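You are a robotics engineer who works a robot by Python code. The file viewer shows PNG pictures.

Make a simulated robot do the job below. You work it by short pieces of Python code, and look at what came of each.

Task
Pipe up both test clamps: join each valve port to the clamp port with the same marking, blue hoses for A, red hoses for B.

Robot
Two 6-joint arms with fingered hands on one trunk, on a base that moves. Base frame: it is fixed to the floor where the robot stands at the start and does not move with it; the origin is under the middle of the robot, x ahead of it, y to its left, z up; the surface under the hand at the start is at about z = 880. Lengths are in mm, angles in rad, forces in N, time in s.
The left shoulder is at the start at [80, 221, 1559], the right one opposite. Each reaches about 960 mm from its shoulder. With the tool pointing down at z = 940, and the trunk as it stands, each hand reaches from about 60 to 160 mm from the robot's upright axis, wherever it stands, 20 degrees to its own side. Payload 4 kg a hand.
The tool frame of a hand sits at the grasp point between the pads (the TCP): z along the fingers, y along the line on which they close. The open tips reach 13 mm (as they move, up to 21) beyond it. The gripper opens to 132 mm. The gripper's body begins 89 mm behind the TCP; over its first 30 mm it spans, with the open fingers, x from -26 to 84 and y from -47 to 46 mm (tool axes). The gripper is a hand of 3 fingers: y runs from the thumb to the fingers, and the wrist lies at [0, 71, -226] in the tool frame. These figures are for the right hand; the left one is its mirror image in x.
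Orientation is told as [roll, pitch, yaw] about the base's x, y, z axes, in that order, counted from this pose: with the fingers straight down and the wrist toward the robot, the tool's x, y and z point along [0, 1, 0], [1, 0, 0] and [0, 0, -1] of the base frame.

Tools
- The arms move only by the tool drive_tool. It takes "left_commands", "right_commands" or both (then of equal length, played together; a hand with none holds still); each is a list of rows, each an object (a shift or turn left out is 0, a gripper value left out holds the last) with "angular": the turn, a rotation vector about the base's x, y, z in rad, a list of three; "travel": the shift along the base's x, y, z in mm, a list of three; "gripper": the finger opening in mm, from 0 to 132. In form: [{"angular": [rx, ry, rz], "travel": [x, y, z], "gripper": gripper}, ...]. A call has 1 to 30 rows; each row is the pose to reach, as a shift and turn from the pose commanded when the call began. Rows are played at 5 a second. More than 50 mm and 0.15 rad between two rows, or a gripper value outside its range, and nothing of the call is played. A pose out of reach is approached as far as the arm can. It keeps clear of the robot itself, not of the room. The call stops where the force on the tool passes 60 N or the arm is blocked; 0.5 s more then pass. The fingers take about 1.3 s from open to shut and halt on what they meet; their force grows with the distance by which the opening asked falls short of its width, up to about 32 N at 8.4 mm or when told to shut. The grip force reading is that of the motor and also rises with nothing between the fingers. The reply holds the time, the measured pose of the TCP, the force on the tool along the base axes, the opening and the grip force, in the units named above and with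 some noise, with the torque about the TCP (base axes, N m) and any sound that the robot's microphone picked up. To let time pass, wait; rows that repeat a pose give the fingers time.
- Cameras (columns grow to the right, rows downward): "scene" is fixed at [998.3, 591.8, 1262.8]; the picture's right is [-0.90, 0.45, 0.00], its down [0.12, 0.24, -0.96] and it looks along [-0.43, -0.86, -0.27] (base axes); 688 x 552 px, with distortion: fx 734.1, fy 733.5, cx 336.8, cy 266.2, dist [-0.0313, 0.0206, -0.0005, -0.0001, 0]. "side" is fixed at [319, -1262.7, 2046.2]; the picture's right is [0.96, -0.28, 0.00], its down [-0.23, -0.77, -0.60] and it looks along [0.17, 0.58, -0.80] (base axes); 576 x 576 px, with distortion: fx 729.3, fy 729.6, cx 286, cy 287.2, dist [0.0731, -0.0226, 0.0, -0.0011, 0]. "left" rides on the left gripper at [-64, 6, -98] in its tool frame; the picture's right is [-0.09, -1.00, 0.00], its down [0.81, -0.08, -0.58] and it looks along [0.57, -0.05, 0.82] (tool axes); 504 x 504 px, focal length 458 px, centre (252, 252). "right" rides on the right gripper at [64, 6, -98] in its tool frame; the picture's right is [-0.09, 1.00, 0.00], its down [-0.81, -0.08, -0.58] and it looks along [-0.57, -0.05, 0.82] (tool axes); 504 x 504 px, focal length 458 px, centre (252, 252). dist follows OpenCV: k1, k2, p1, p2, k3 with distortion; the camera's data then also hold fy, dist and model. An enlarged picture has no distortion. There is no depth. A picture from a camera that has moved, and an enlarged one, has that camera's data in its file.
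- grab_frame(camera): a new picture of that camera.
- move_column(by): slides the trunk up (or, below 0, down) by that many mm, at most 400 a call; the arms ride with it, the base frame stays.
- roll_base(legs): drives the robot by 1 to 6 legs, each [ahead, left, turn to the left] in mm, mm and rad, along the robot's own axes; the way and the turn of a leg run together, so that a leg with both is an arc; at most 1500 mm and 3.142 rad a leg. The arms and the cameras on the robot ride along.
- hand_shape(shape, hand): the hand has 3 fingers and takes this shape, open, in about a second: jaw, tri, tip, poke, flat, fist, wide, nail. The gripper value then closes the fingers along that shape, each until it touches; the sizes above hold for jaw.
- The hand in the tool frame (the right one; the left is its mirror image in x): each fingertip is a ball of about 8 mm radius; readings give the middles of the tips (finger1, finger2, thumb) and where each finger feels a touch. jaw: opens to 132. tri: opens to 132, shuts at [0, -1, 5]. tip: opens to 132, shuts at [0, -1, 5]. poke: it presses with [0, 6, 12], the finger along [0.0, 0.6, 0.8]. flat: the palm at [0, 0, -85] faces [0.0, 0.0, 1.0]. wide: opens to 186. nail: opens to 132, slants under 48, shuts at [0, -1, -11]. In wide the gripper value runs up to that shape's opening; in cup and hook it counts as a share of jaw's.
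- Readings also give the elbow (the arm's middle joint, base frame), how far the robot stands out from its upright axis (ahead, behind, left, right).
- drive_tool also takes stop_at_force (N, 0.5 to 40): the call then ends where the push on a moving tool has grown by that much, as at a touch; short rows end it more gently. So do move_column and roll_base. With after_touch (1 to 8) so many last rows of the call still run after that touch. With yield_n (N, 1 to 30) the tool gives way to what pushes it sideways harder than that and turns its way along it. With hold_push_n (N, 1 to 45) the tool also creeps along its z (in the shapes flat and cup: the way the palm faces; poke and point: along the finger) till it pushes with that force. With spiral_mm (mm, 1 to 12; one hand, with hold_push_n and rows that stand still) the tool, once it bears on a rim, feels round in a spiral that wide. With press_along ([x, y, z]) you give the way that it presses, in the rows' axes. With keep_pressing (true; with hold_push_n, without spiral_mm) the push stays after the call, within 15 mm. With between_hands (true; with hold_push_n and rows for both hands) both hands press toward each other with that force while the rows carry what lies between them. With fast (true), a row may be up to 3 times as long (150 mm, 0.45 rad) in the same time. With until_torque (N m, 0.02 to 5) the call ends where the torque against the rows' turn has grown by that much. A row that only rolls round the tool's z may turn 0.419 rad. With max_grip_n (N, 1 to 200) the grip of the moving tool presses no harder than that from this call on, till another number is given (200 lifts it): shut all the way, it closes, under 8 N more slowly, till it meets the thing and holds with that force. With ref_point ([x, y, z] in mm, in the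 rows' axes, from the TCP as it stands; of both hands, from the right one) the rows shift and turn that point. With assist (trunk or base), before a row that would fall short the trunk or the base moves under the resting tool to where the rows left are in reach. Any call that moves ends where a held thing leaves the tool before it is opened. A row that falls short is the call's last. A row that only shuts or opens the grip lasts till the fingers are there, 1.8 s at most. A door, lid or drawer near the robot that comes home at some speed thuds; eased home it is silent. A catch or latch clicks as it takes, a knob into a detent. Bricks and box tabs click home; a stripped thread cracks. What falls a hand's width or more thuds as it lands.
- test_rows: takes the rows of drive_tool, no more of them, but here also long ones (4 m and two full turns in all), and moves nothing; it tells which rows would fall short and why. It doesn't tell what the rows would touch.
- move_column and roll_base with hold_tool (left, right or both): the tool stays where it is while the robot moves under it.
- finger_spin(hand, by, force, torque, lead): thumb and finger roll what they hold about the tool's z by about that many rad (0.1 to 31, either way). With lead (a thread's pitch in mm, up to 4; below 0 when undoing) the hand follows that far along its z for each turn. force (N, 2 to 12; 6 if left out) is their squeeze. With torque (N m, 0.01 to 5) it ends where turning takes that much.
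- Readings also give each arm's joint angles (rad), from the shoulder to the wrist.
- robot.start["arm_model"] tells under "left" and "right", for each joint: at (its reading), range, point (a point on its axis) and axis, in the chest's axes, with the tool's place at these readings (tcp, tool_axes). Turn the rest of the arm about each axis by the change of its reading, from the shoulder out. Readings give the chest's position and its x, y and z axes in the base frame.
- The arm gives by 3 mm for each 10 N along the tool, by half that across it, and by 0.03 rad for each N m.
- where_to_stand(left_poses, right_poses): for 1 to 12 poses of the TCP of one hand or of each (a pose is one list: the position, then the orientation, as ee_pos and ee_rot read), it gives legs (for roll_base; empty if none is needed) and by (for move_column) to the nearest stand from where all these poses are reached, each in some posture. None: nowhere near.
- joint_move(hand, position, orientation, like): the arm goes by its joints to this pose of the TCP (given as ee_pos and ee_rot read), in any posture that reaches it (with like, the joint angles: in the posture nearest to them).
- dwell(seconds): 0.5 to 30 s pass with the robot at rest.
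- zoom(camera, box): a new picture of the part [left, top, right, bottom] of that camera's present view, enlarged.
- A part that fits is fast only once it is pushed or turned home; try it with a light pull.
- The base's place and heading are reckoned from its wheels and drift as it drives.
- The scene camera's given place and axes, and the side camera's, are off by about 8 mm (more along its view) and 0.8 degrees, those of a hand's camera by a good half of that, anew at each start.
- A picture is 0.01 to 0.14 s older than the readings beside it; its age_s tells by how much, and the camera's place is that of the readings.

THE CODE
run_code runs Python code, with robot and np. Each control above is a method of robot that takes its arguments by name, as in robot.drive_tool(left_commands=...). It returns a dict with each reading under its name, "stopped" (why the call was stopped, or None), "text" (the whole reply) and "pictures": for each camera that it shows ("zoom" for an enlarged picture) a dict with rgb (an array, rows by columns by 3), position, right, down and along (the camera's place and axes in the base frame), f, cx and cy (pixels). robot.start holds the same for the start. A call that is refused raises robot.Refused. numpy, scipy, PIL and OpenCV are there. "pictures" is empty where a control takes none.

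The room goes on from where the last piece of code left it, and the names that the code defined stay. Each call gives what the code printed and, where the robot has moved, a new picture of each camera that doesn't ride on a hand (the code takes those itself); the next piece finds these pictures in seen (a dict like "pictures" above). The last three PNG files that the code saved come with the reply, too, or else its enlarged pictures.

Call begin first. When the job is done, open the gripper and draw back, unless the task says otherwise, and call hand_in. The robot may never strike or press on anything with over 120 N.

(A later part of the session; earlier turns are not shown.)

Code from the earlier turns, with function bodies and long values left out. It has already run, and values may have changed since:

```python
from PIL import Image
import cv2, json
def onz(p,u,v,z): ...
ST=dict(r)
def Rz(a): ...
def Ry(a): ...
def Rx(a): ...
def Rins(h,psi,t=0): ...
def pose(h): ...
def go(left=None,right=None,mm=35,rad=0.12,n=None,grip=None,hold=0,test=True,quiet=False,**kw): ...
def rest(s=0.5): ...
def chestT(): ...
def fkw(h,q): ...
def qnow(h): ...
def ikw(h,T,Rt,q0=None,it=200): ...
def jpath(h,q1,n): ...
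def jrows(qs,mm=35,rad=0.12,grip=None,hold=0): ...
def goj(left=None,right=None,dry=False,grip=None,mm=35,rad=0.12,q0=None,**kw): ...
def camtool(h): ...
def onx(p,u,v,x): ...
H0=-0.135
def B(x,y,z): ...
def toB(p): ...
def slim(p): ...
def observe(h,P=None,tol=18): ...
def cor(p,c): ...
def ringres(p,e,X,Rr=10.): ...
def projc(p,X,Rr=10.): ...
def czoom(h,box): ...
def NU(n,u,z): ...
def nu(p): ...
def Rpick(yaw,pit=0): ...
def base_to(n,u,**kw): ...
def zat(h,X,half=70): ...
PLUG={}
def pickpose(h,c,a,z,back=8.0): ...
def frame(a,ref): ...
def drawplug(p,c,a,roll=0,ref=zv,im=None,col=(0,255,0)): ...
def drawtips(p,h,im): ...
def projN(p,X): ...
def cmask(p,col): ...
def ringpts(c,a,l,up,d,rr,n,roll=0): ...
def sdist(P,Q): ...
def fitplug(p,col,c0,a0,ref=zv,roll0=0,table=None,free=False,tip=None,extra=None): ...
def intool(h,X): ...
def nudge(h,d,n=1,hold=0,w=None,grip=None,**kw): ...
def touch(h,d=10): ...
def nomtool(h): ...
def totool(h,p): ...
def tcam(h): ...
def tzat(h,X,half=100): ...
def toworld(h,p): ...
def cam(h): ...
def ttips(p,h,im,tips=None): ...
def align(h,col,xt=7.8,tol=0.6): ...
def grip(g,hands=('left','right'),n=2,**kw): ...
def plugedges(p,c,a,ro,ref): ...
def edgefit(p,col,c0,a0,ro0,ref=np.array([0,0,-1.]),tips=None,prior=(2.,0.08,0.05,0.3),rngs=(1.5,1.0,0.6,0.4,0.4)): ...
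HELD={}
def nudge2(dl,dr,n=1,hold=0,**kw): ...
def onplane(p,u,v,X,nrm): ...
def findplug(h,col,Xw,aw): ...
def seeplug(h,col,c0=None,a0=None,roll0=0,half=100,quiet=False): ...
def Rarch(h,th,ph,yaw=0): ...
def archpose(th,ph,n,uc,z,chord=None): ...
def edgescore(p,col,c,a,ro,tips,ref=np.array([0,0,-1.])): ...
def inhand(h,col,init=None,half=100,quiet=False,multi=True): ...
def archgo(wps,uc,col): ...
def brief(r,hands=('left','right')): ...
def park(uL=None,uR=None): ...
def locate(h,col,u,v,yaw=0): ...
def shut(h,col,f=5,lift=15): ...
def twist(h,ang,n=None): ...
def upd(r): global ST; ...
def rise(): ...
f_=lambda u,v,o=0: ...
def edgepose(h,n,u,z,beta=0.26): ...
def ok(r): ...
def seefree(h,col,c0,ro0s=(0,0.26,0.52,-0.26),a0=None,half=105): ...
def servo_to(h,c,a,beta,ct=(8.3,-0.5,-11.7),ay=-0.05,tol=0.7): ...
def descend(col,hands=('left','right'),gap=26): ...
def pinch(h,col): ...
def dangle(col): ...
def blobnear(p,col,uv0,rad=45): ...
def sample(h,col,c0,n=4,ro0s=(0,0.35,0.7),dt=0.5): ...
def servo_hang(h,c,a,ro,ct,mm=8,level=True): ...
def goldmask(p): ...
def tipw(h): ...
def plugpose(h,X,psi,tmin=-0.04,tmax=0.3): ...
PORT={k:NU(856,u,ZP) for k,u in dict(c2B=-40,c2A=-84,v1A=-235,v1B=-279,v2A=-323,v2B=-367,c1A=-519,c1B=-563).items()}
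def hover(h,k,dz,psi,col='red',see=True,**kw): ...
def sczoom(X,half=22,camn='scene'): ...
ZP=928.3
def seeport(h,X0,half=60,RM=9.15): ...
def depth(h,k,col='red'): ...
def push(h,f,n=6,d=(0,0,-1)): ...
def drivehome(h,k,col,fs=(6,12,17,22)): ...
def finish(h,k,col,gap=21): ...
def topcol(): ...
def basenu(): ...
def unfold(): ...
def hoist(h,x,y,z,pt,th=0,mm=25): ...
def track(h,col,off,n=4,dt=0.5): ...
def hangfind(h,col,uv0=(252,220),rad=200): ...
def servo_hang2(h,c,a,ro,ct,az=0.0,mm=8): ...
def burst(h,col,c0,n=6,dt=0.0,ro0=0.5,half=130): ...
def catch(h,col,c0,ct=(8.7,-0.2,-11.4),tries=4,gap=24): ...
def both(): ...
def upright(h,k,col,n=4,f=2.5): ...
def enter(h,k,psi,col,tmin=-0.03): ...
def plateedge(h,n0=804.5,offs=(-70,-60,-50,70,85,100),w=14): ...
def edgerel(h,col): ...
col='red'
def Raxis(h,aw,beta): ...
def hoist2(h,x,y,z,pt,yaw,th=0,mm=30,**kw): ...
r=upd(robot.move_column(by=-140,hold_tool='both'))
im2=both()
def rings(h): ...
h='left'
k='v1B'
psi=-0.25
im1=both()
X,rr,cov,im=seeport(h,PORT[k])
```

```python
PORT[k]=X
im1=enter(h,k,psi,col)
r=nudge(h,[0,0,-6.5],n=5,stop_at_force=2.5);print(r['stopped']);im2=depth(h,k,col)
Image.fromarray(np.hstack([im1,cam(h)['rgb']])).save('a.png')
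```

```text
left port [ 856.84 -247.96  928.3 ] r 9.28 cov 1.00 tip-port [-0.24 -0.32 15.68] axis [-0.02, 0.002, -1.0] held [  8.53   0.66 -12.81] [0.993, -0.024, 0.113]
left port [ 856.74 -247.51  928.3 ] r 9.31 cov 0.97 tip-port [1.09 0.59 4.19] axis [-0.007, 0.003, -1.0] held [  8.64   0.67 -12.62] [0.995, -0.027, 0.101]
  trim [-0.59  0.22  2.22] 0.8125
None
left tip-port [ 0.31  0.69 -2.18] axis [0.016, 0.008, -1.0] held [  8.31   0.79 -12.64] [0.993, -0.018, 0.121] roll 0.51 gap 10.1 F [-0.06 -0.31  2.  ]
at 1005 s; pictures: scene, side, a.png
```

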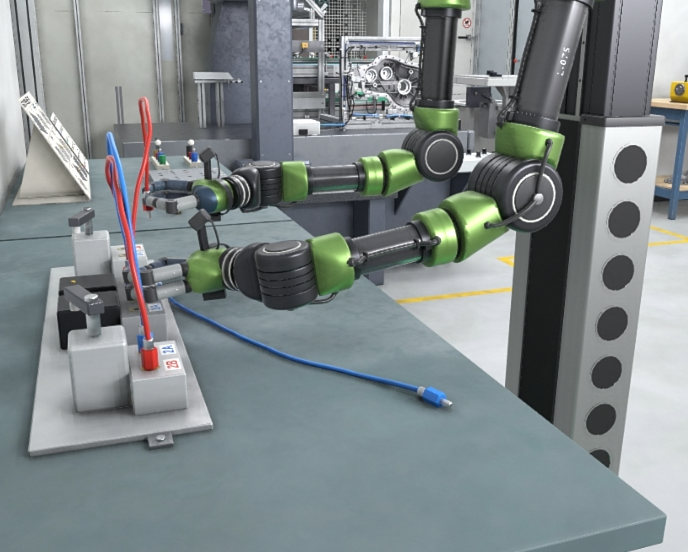

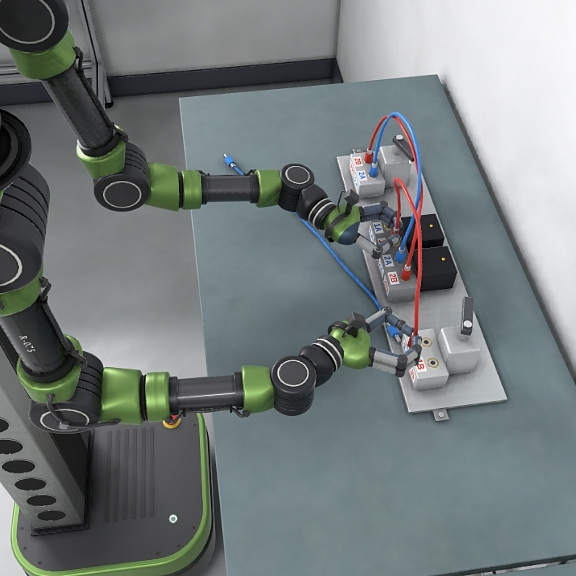

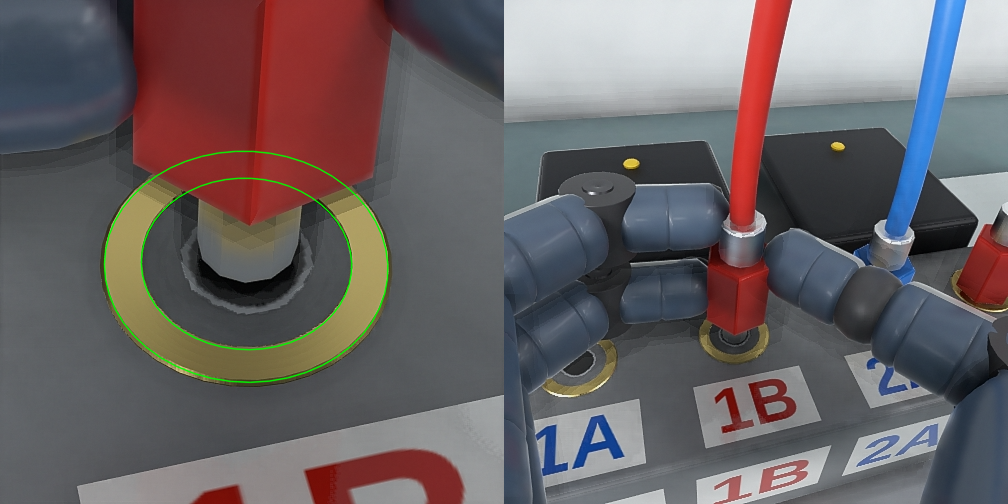

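```python
sn,im=drivehome(h,k,col);print(sn,ST['left_fingertips'])
Image.fromarray(np.hstack([im,cam(h)['rgb']])).save('a.png')
```

```text
push 6 [] None
left tip-port [-0.42 -1.12 -4.73] axis [0.024, -0.002, -1.0] held [  8.19   0.69 -12.87] [0.991, -0.026, 0.131] roll 0.51 gap 10.1 F [-0.07  0.33  3.89]
push 12 [] None
left tip-port [ 0.1  -1.11 -8.18] axis [0.035, -0.01, -0.999] held [  7.74   1.17 -13.68] [0.989, -0.031, 0.143] roll 0.46 gap 10.4 F [-0.07 -0.17  7.89]
push 17 ['heard: snap'] None
left tip-port [  0.29  -0.3  -12.85] axis [0.02, -0.003, -1.0] held [  7.14   1.17 -13.6 ] [0.992, -0.03, 0.124] roll 0.47 gap 10.4 F [ 0.24 -0.73 12.48]
True [[-11.4, 12.7, -11.3], [11.5, 14.0, -11.3], [0.1, -12.0, -13.4]]
at 1012 s; pictures: scene, side, a.png
```

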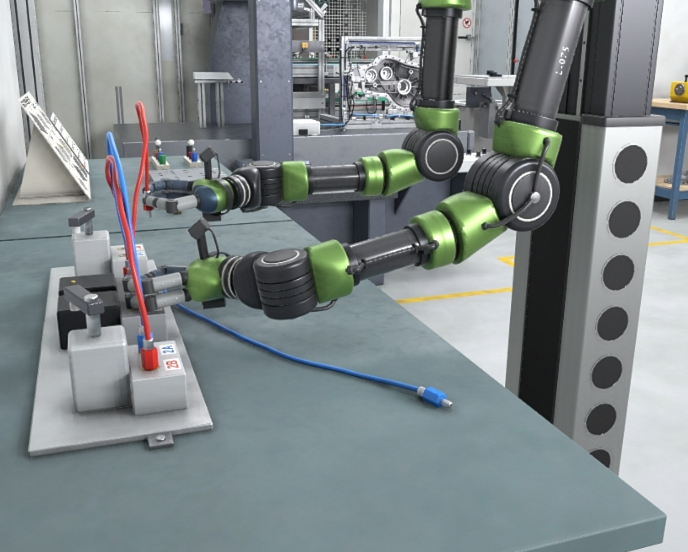

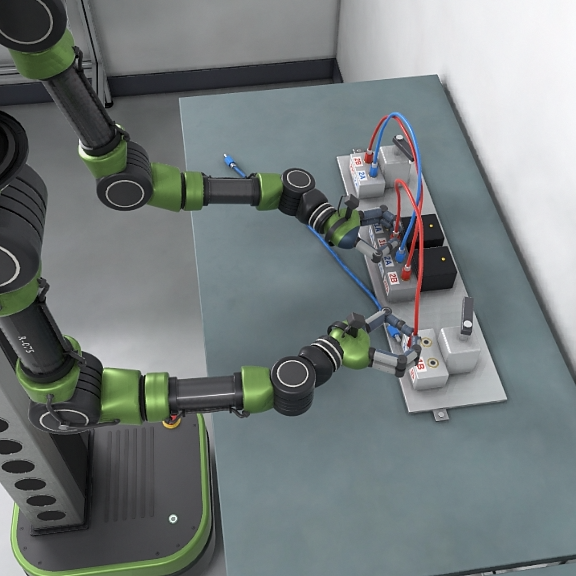

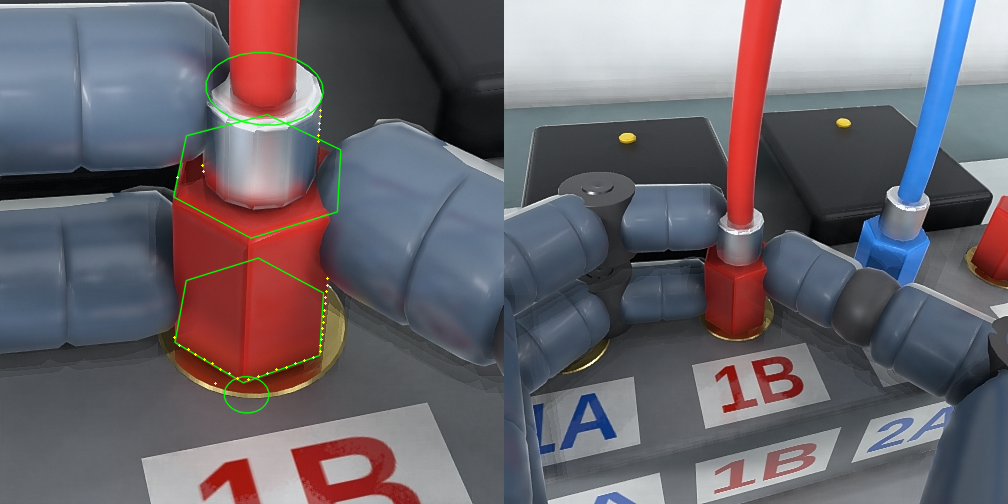

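```python
im0=finish(h,k,col);iml=cam(h)['rgb']
ok(go(left=(NU(740,-190,1030),Rins('left',H0-0.1)),mm=25,rad=0.1,quiet=True))
h='right';k='c1B';psi=0.0
inhand(h,col,multi=False)
ok(go(right=plugpose(h,PORT[k]+NU(-25,0,40),psi),mm=12,rad=0.08,hold=1))
X,rr,cov,im=seeport(h,PORT[k]);print(nu(X),rr,cov)
Image.fromarray(np.hstack([iml,im])).save('a.png')
```

```text
push 2: [] left tip-port [  0.45  -1.15 -11.42] axis [0.021, -0.008, -1.0] held [  7.88   1.15 -13.45] [0.991, -0.03, 0.132] roll 0.46 gap 10.3 F [ 0.91 -0.97  5.15]
  pull 4: [] left tip-port [  0.78  -0.86 -12.31] axis [0.032, -0.019, -0.999] held [  8.51   1.1  -13.02] [0.989, -0.037, 0.143] roll 0.46 gap 10.2 F [ 1.93 -1.35 -4.53]
  push 16: [] left tip-port [  0.68  -0.33 -13.07] axis [0.028, -0.01, -1.0] held [  7.58   1.16 -13.65] [0.991, -0.03, 0.134] roll 0.47 gap 10.4 F [-1.09 -0.74 12.42]
  push 1: [] left tip-port [  0.22  -0.02 -13.23] axis [0.026, -0.009, -1.0] held [  7.98   1.15 -13.43] [0.99, -0.029, 0.136] roll 0.46 gap 10.3 F [ 0.16 -1.55  4.12]
t=1023 stopped=None
 left nu [ 816.96 -238.72  972.9 ] F(nu) [-0.37 -0.25 -0.2 ] gap 21.6 gf 0.1
right held [ -9.83   0.47 -11.7 ] [-0.998, -0.067, 0.002] roll 0.60 err 0.06 score 3805 tip [-35.07  -1.23 -11.66] gap 10.1
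t=1026 stopped=None
 right nu [ 849.31 -528.9  1003.7 ] F(nu) [-0.81 -0.72 -1.1 ] gap 10.1 gf 12.0
[ 866.06 -530.6   928.3 ] 9.102871708889955 0.875
at 1026 s; pictures: scene, side, a.png
```

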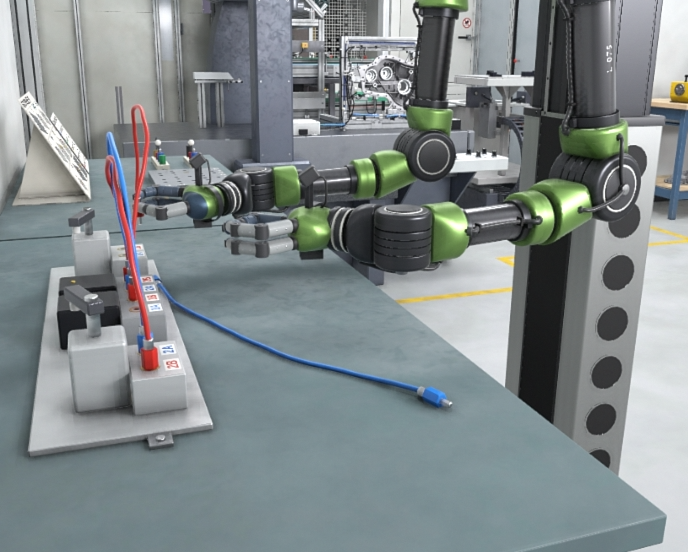

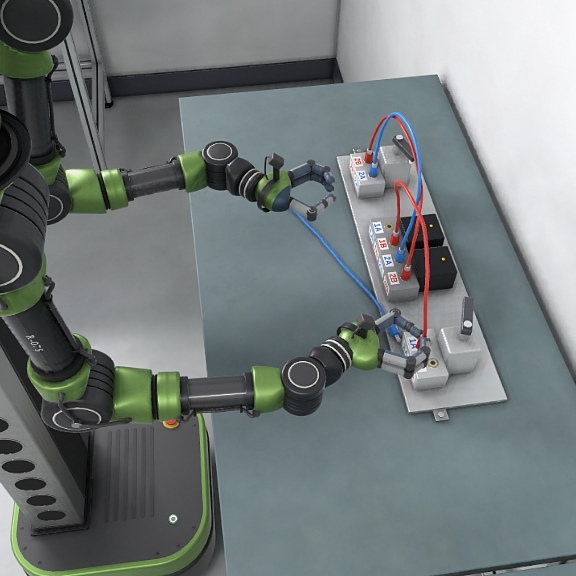

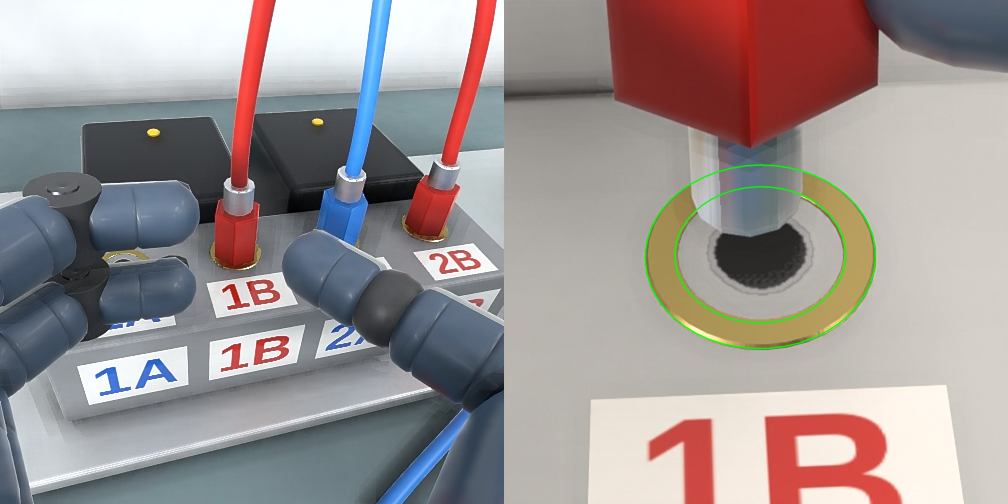

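```python
PORT[k]=X
im1=enter(h,k,psi,col)
r=nudge(h,[0,0,-6.5],n=5,stop_at_force=2.5);print(r['stopped']);im2=depth(h,k,col)
Image.fromarray(np.hstack([im1,cam(h)['rgb']])).save('a.png')
```

```text
right port [ 868.03 -531.77  928.3 ] r 9.29 cov 1.00 tip-port [-0.6  0.9 15.5] axis [-0.069, 0.012, -0.998] held [-10.03   0.55 -11.25] [-0.995, -0.074, -0.069]
right port [ 865.89 -531.96  928.3 ] r 9.19 cov 0.91 tip-port [ 0.1  -0.13  2.13] axis [-0.023, -0.012, -1.0] held [ -9.69   0.45 -11.63] [-0.997, -0.062, -0.053]
stopped in row 5 (right hand): the force on the tool changed by as much as was asked; the commanded pose now lies on the row's line, as far along as the tool got
right tip-port [ 0.69  1.36 -1.32] axis [-0.008, -0.023, -1.0] held [ -9.9    0.75 -11.9 ] [-0.998, -0.05, -0.034] roll 0.60 gap 10.2 F [-0.85 -0.42 -1.8 ]
at 1031 s; pictures: scene, side, a.png
```

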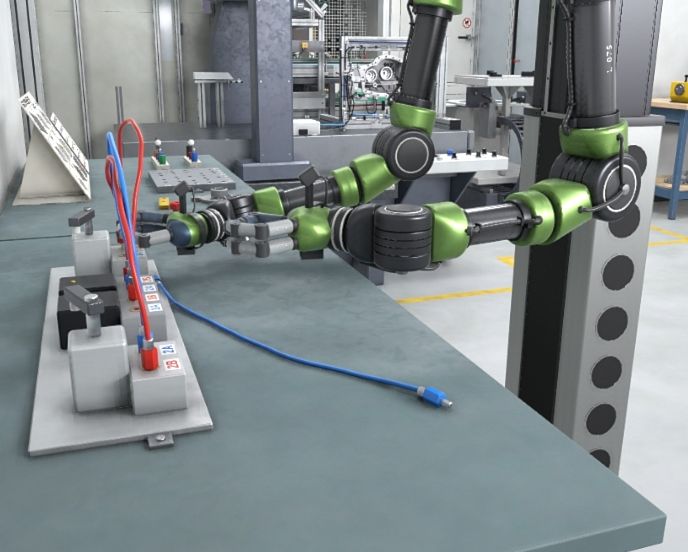

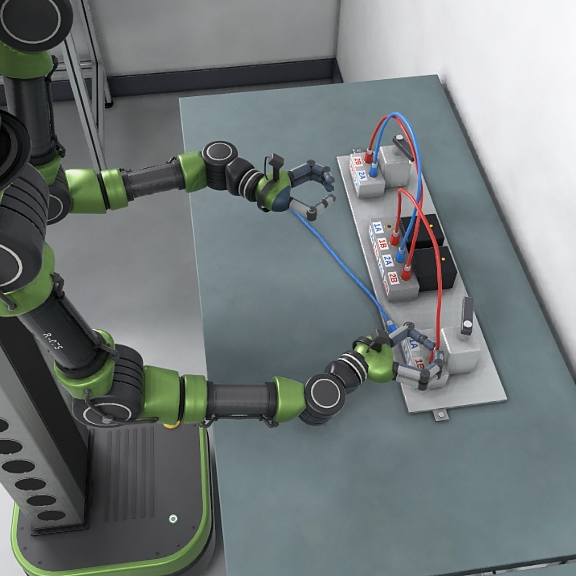

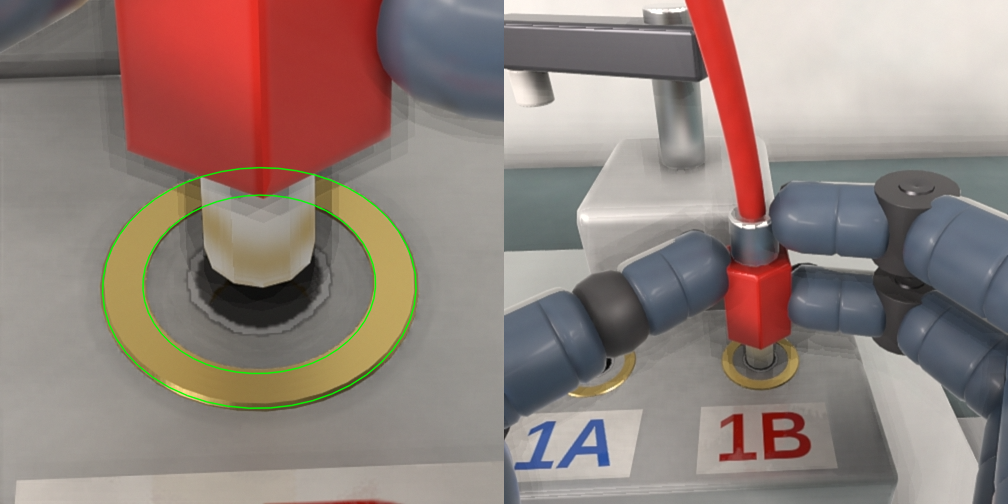

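```python
r=upd(robot.drive_tool(right_commands=[{}]*5,hold_push_n=3.5,press_along=[0,0,-1]));depth(h,k,col)
sn,im=drivehome(h,k,col);print(sn,ST['right_fingertips'])
Image.fromarray(np.hstack([im,cam(h)['rgb']])).save('a.png')
```

```text
right tip-port [ 1.97  1.1  -3.4 ] axis [0.013, -0.031, -0.999] held [ -9.65   0.9  -11.99] [-0.999, -0.044, -0.017] roll 0.61 gap 10.3 F [-0.6  -0.73  1.31]
push 6 [] None
right tip-port [ 1.71  0.06 -6.79] axis [0.016, -0.028, -0.999] held [ -9.53   0.91 -11.97] [-0.999, -0.045, -0.014] roll 0.62 gap 10.3 F [-0.51 -0.72  3.55]
push 12 [] None
right tip-port [ 2.16  0.79 -9.12] axis [0.018, -0.036, -0.999] held [ -9.05   1.37 -12.33] [-0.999, -0.039, -0.016] roll 0.66 gap 10.2 F [-0.37 -0.41  8.75]
push 17 ['heard: snap'] None
right tip-port [  3.95   0.12 -14.53] axis [0.035, -0.024, -0.999] held [ -8.95   1.41 -12.1 ] [-0.999, -0.049, -0.001] roll 0.65 gap 10.2 F [-0.9  -0.55 12.52]
True [[11.9, 13.1, -11.2], [-11.7, 13.8, -10.7], [-0.4, -12.2, -14.0]]
at 1038 s; pictures: scene, side, a.png
```

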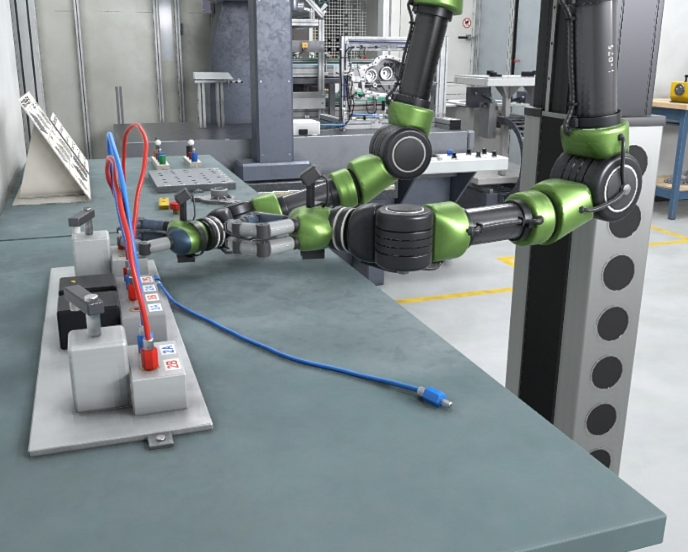

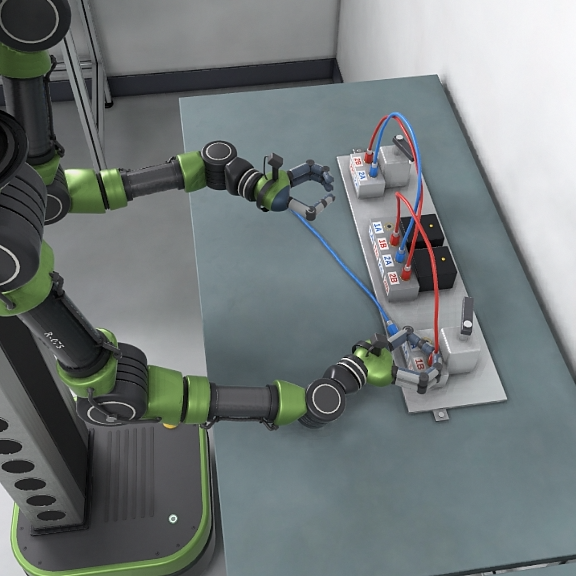

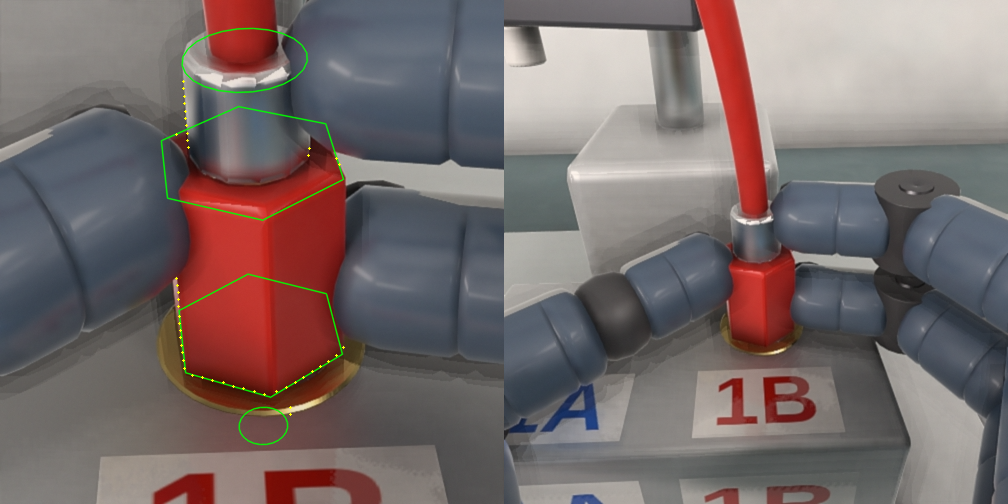

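```python
im0=finish(h,k,col)
Image.fromarray(np.hstack([im0,cam(h)['rgb']])).save('a.png')
```

```text
push 2: [] right tip-port [  3.16   0.67 -12.9 ] axis [0.026, -0.025, -0.999] held [ -9.61   1.35 -12.13] [-0.999, -0.048, -0.001] roll 0.65 gap 10.2 F [-0.59 -0.95  5.72]
  pull 4: [] right tip-port [  1.87   0.04 -14.04] axis [0.033, -0.018, -0.999] held [-10.07   1.18 -12.39] [-0.998, -0.056, -0.0] roll 0.69 gap 10.2 F [ 0.05  0.09 -6.34]
  push 16: [] right tip-port [  3.99   0.42 -13.32] axis [0.021, -0.021, -1.0] held [ -8.99   1.46 -12.32] [-0.998, -0.054, -0.018] roll 0.68 gap 10.3 F [-2.73 -0.85 13.2 ]
  push 1: [] right tip-port [  1.91  -1.03 -13.3 ] axis [0.011, -0.018, -1.0] held [ -9.36   1.32 -12.47] [-0.998, -0.058, -0.019] roll 0.71 gap 10.3 F [-1.99 -0.4   4.65]
t=1050 stopped=None
 right nu [ 826.22 -528.31  974.5 ] F(nu) [-0.32  0.86  0.3 ] gap 22.4 gf 0.1
at 1050 s; pictures: scene, side, a.png
```

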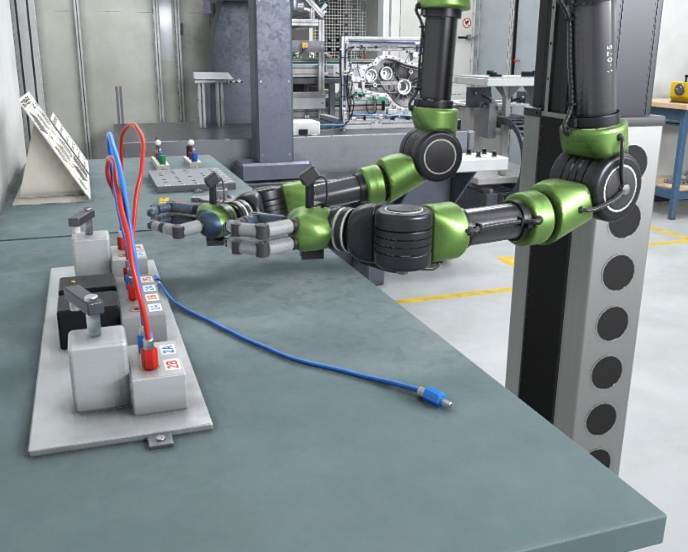

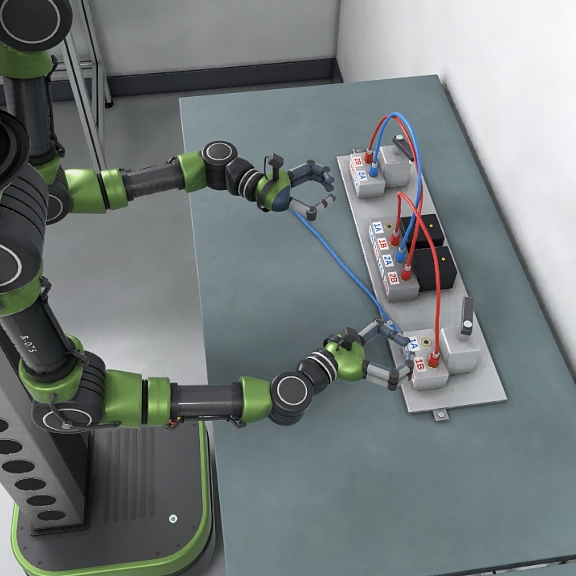

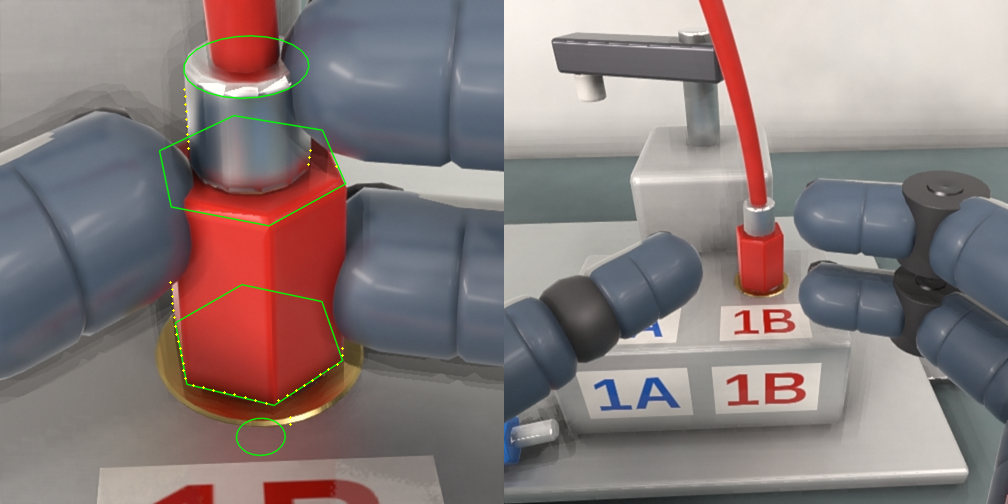

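```python
ok(go(right=(NU(750,-560,1010),Rins('right',H0)),mm=25,rad=0.1,quiet=True))
base_to(-15,-205)
unfold();grip(26,n=1)
h='left';col='blue';p=cam(h);Image.fromarray(p['rgb']).save('a.png')
```

```text
base [ -12.34 -205.63    0.  ] -0.135 None
t=1061 stopped=None
 left nu [ 560.55   73.92 1013.  ] F(nu) [ 0.03 -0.2  -0.2 ] gap 21.6 gf 0.1
 right nu [ 558.82 -483.19 1013.7 ] F(nu) [0.86 0.32 0.1 ] gap 22.4 gf 0.0
at 1061 s; pictures: scene, side, a.png
```

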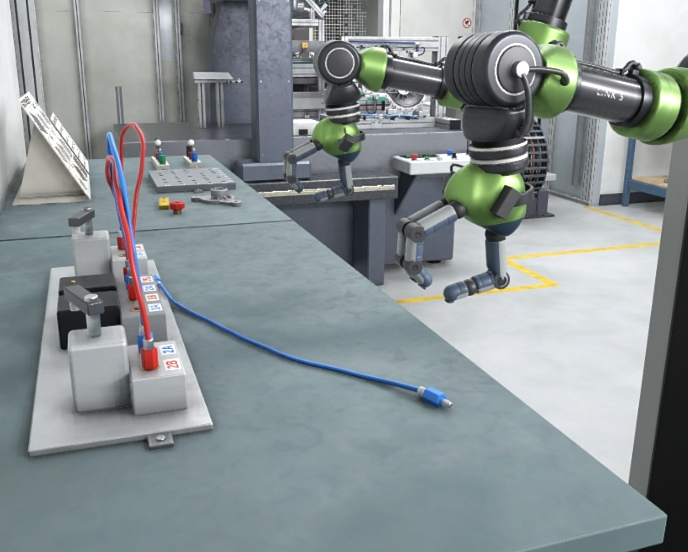

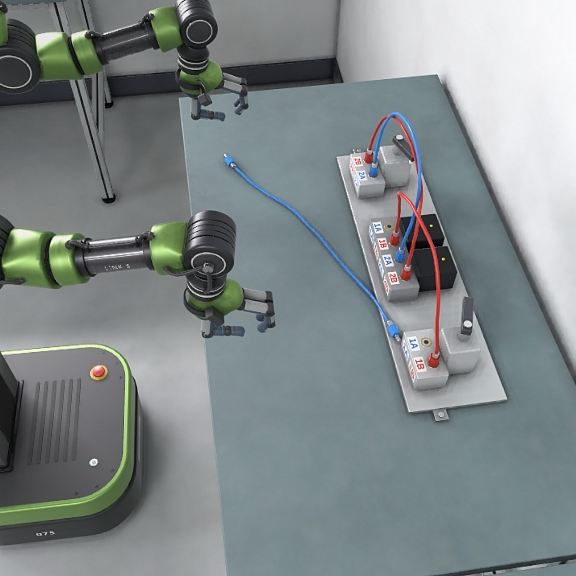

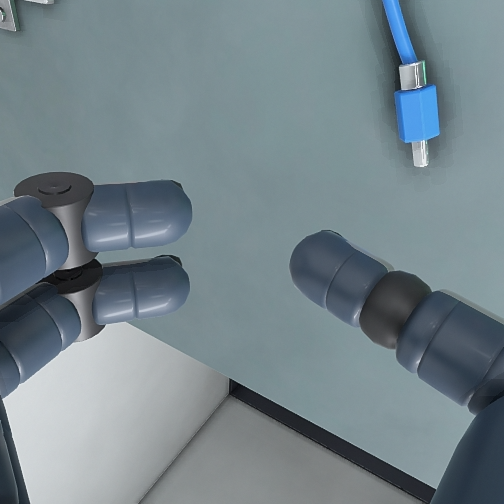

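```python
im1=locate(h,col,417,114,0.45)
c,a=PLUG[h];print(toB(c),np.arctan2(-nu(a)[0],nu(a)[1]))
descend(col,(h,))
print(qnow(h),robot.test_rows(left_commands=[{'travel':[0,0,-14]}])['text'][:100])
c,a,ro,im2,p=seeplug(h,col)
Image.fromarray(np.hstack([im1,im2])).save('a.png')
```

```text
left plug [545.65  65.44 887.15] [-0.39, 0.921, 0.001] err 0.11
[557.97 271.17 887.15] 0.40054707631898395
t=1063 stopped=None
 left nu [547.7   60.06 923.2 ] F(nu) [0.6  0.79 0.1 ] gap 25.7 gf 0.0
left plug in tool [7.13 1.61 6.15] [0.999, 0.0, 0.05] roll 0.00 err 0.06
left plug in tool [ 8.24 -0.12 -3.32] [0.999, -0.0, 0.049] roll 0.00 err 0.06
[ 0.13  0.61  0.    0.6   0.18 -1.89  0.27] every row is in reach
left fingertips at the last pose, as now bent (base frame): [[575.0, -22.0, 88
left plug in tool [ 8.23 -0.12 -3.33] [0.999, -0.001, 0.051] roll 0.00 err 0.06
at 1066 s; pictures: scene, side, a.png
```

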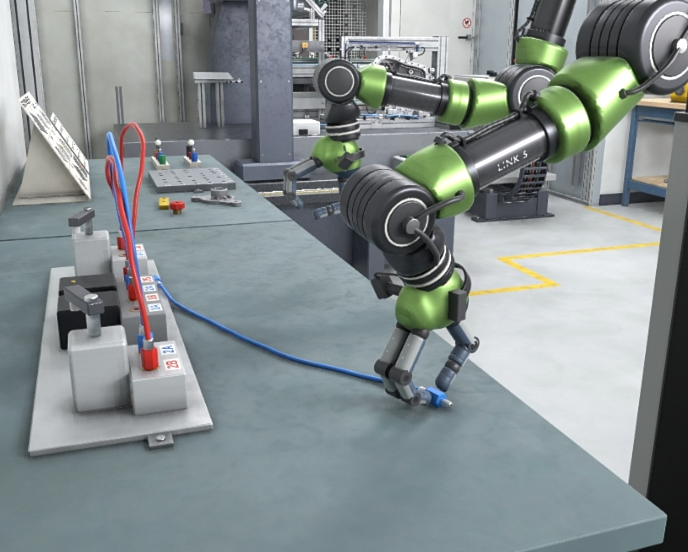

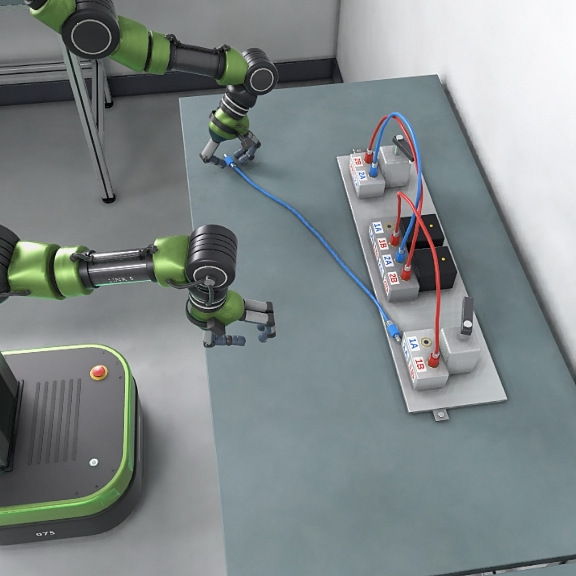

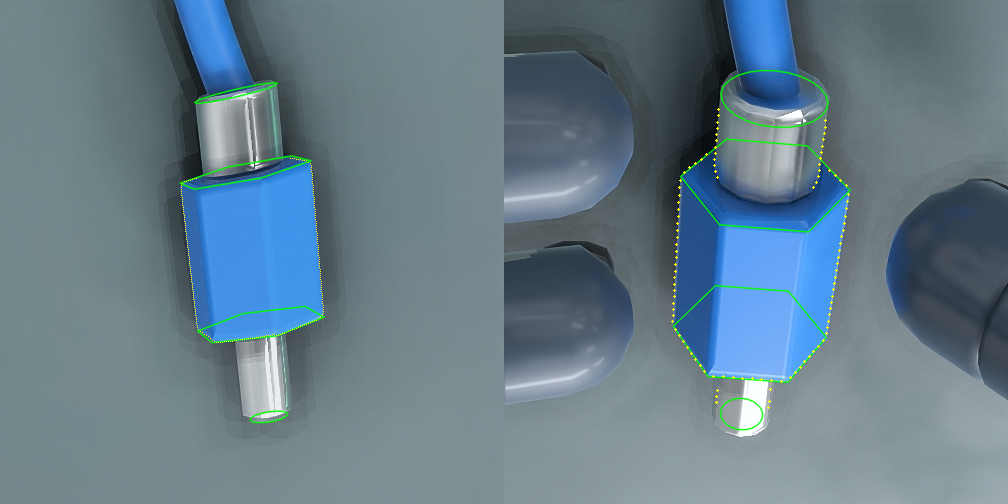

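```python
im1=pinch(h,col)
if HELD[h][0][2]<-8.3:
    bn=basenu();base_to(bn[0]-92,bn[1]-70)
    T,Rr=pose(h);ok(go(left=(T+[0,0,-4],Rz(0.4)@Rr),mm=10,rad=0.12,quiet=True))
    im2=inhand(h,col,multi=False);T,Rr=pose(h);print(nu(T+Rr@HELD[h][0]),qnow(h));p=cam(h)
    Image.fromarray(np.hstack([im2,p['rgb']])).save('a.png')
```

```text
left touch True [554.1, -16.2, 878.3] [-0.1, -0.3, -0.3]
left plug in tool [  9.    -0.36 -11.01] [0.999, 0.0, 0.049] roll -0.00 err 0.05
[[-12.2, 13.4, -11.3], [11.6, 13.9, -11.2], [-0.2, -16.7, -13.1]] 13.5 4.7
left held [  9.5   -1.93 -10.12] [0.986, -0.158, 0.057] roll 0.12 err 0.06 score 3797 tip [34.44 -5.93 -8.67] gap 12.5
base [-107.15 -273.61    0.  ] -0.138 None
left held [  9.61  -1.78 -10.13] [0.986, -0.154, 0.059] roll 0.10 err 0.07 score 3890 tip [34.56 -5.68 -8.65] gap 12.8
[452.3   -2.83 894.78] [ 0.18  0.55  0.    0.71  0.4  -1.84  0.61]
at 1075 s; pictures: scene, side, a.png
```

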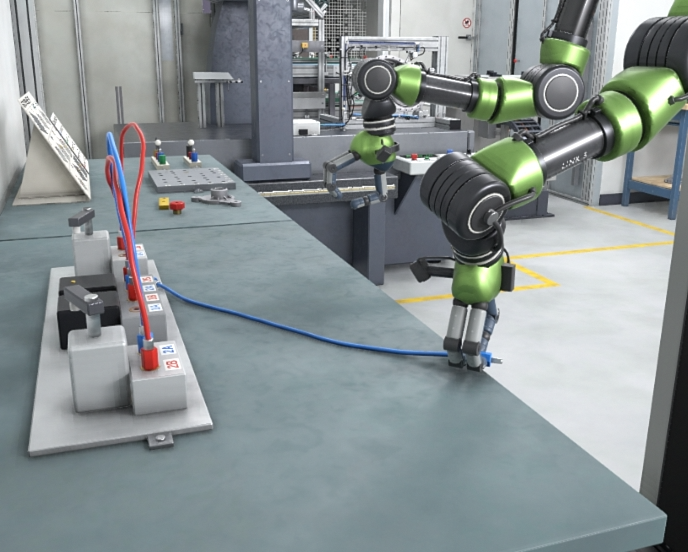

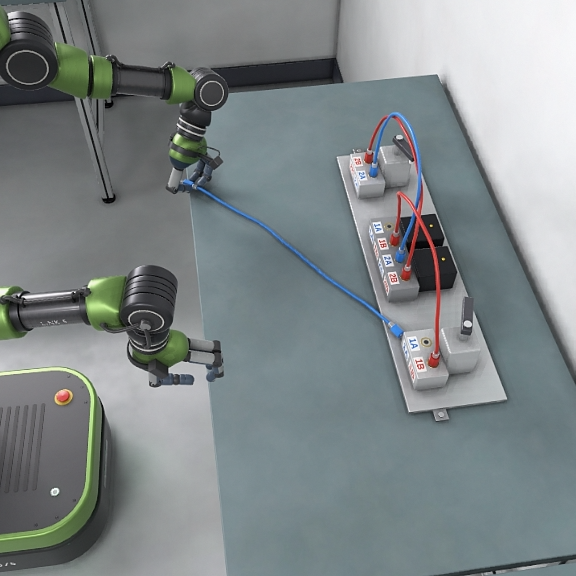

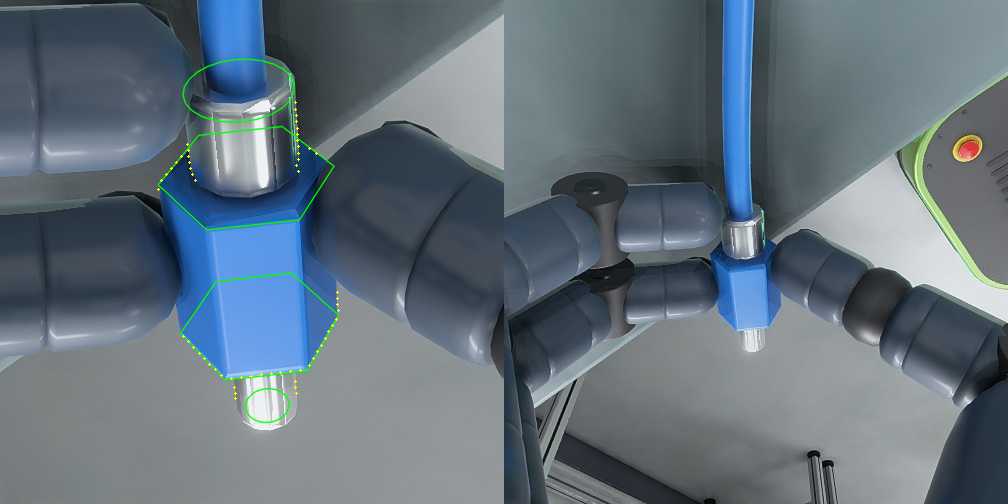

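```python
E=[nu(onz(p,u_,v_,880)) for u_,v_ in ((282,226),(392,148),(500,70))];print(E)
ne=E[0][0];T,Rr=pose(h);cn=nu(T+Rr@HELD[h][0]);d=(ne-23)-cn[0];print(cn,d)
ok(nudge(h,NU(d,d*0.5,0),n=4,stop_at_force=3))
r=nudge(h,[0,0,887.5-cn[2]],n=6,stop_at_force=2);print(r['stopped'])
im2=inhand(h,col,multi=False);T,Rr=pose(h);print(nu(T+Rr@HELD[h][0]),qnow(h));p=cam(h)
Image.fromarray(np.hstack([im2,p['rgb']])).save('a.png')
```

```text
[array([452.28, -17.09, 880.  ]), array([453.81, -53.93, 880.  ]), array([455.34, -83.46, 880.  ])]
[452.3   -2.83 894.78] -23.017325585210756
None
left held [10.37 -1.78 -9.18] [0.985, -0.171, 0.034] roll 0.10 err 0.07 score 3820 tip [35.28 -6.11 -8.31] gap 12.8
[427.4  -13.99 886.53] [ 0.16  0.45  0.    0.85  0.41 -1.87  0.64]
at 1078 s; pictures: scene, side, a.png
```

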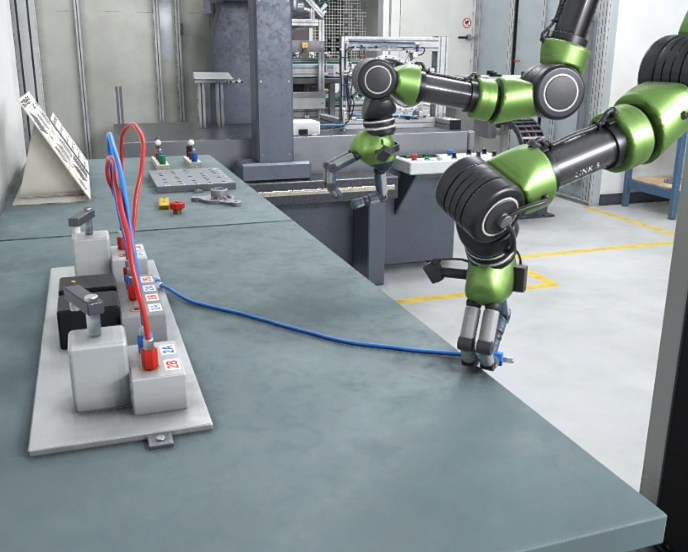

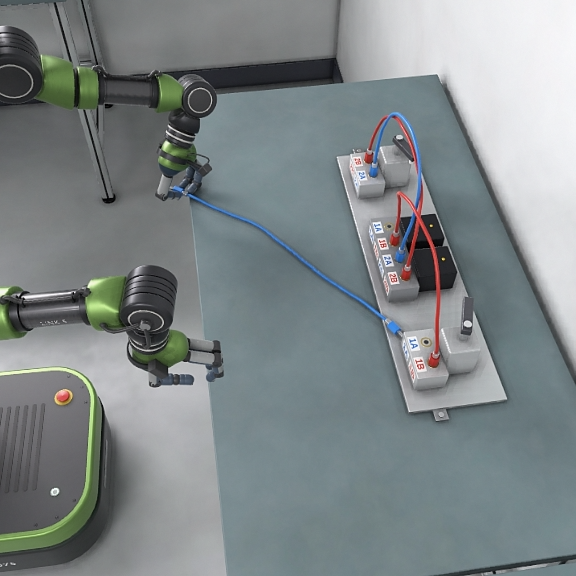

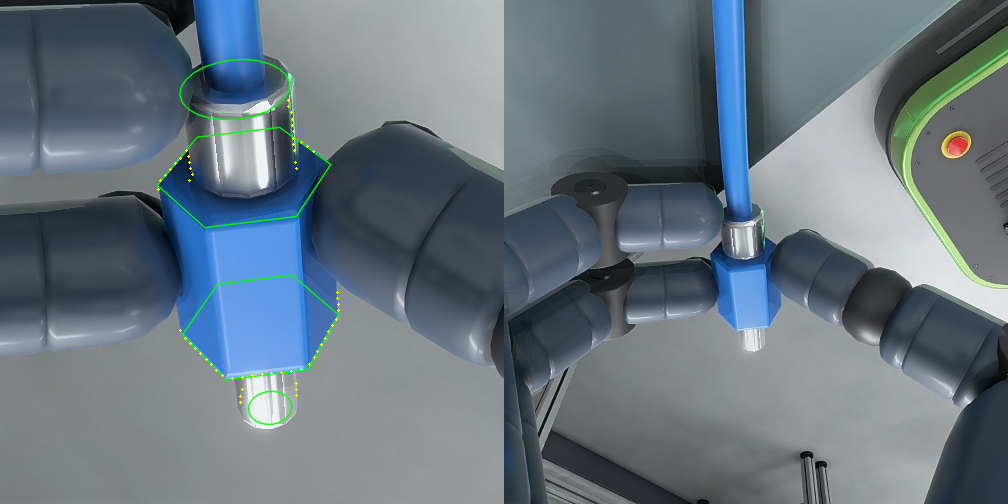

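```python
c0=HELD[h][0].copy()
r=upd(robot.drive_tool(left_commands=[{'gripper':16}]*3+[{'gripper':20}]*2+[{'gripper':28}]*2));HELD.pop(h,None)
rest(1.0)
c,a,ro,im1=seefree(h,col,c0+[0,1,9],ro0s=(0,0.35,0.7),a0=np.array([0.98,-0.1,0.2]))
Image.fromarray(np.hstack([im1,cam(h)['rgb']])).save('a.png')
```

```text
left free plug tool [ 9.83 -1.4  -0.26] [0.969, -0.109, 0.22] roll -0.04 err 0.05 score 5741 | nu [428.1  -13.95 877.61] [-0.773, 0.597, -0.215]
at 1081 s; pictures: scene, side, a.png
```

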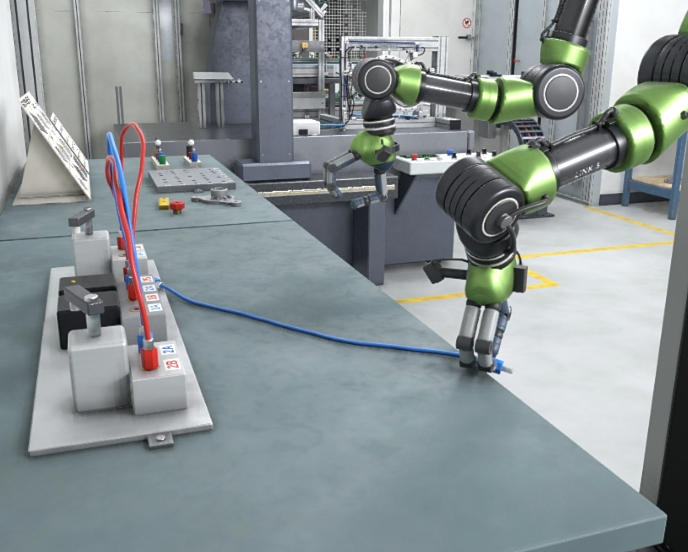

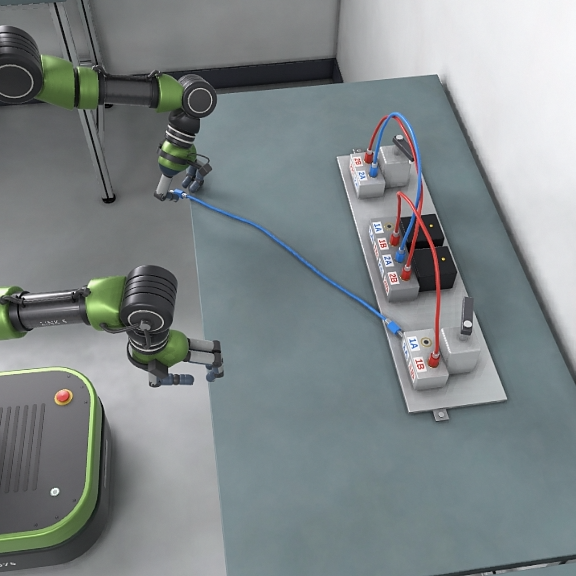

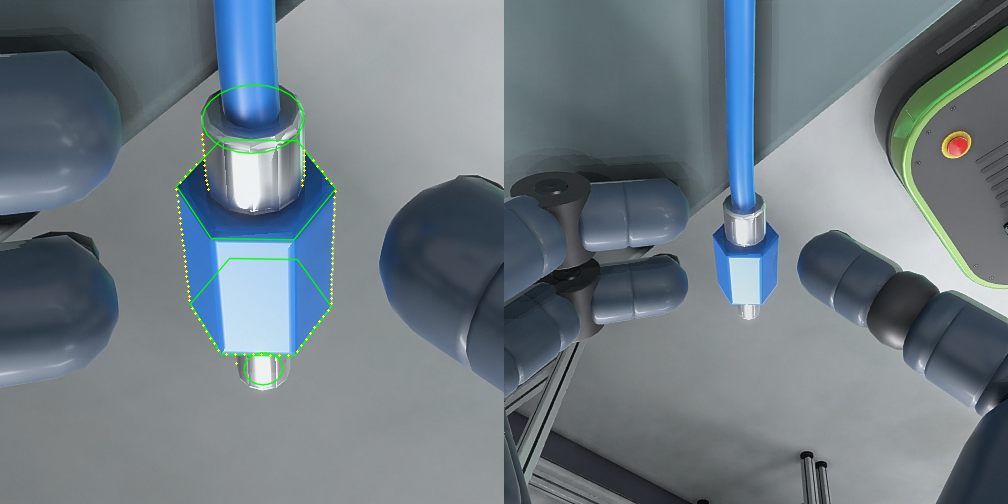

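```python
T,Rr=pose(h);cw=T+Rr@c;aw=Rr@a/np.linalg.norm(a)
ok(go(left=(T+[0,0,35],None),mm=12,quiet=True,grip=34))
for b in (0.5,1.05,1.55):
    R1=Raxis(h,aw,b);print(b,ikw(h,cw-R1@np.array([9,0,30.]),R1,None)[:2])
    ok(go(left=(cw-R1@np.array([9,0,30.]),R1),mm=20,rad=0.1,quiet=True))
c,a,ro,im1=seefree(h,col,[9,0,30],ro0s=(0.2,0.52,0.8),a0=np.array([1.,0,0]))
Image.fromarray(np.hstack([im1,cam(h)['rgb']])).save('a.png')
```

```text
0.5 (array([ 0.06, -0.01,  0.  ,  1.55,  0.29, -1.51,  0.82]), np.float64(0.0008858424022401627))
1.05 (array([-0.27, -0.11,  0.  ,  1.45, -0.29, -1.03,  1.33]), np.float64(0.0007012066469438495))
1.55 (array([-0.5 ,  0.1 ,  0.  ,  0.85, -1.1 , -0.94,  2.2 ]), np.float64(0.03479644457899147))
left free plug tool [ 8.29 -1.32 31.58] [0.999, 0.013, 0.034] roll 0.50 err 0.06 score 4839 | nu [428.64 -14.95 877.78] [-0.753, 0.627, -0.199]
at 1088 s; pictures: scene, side, a.png
```

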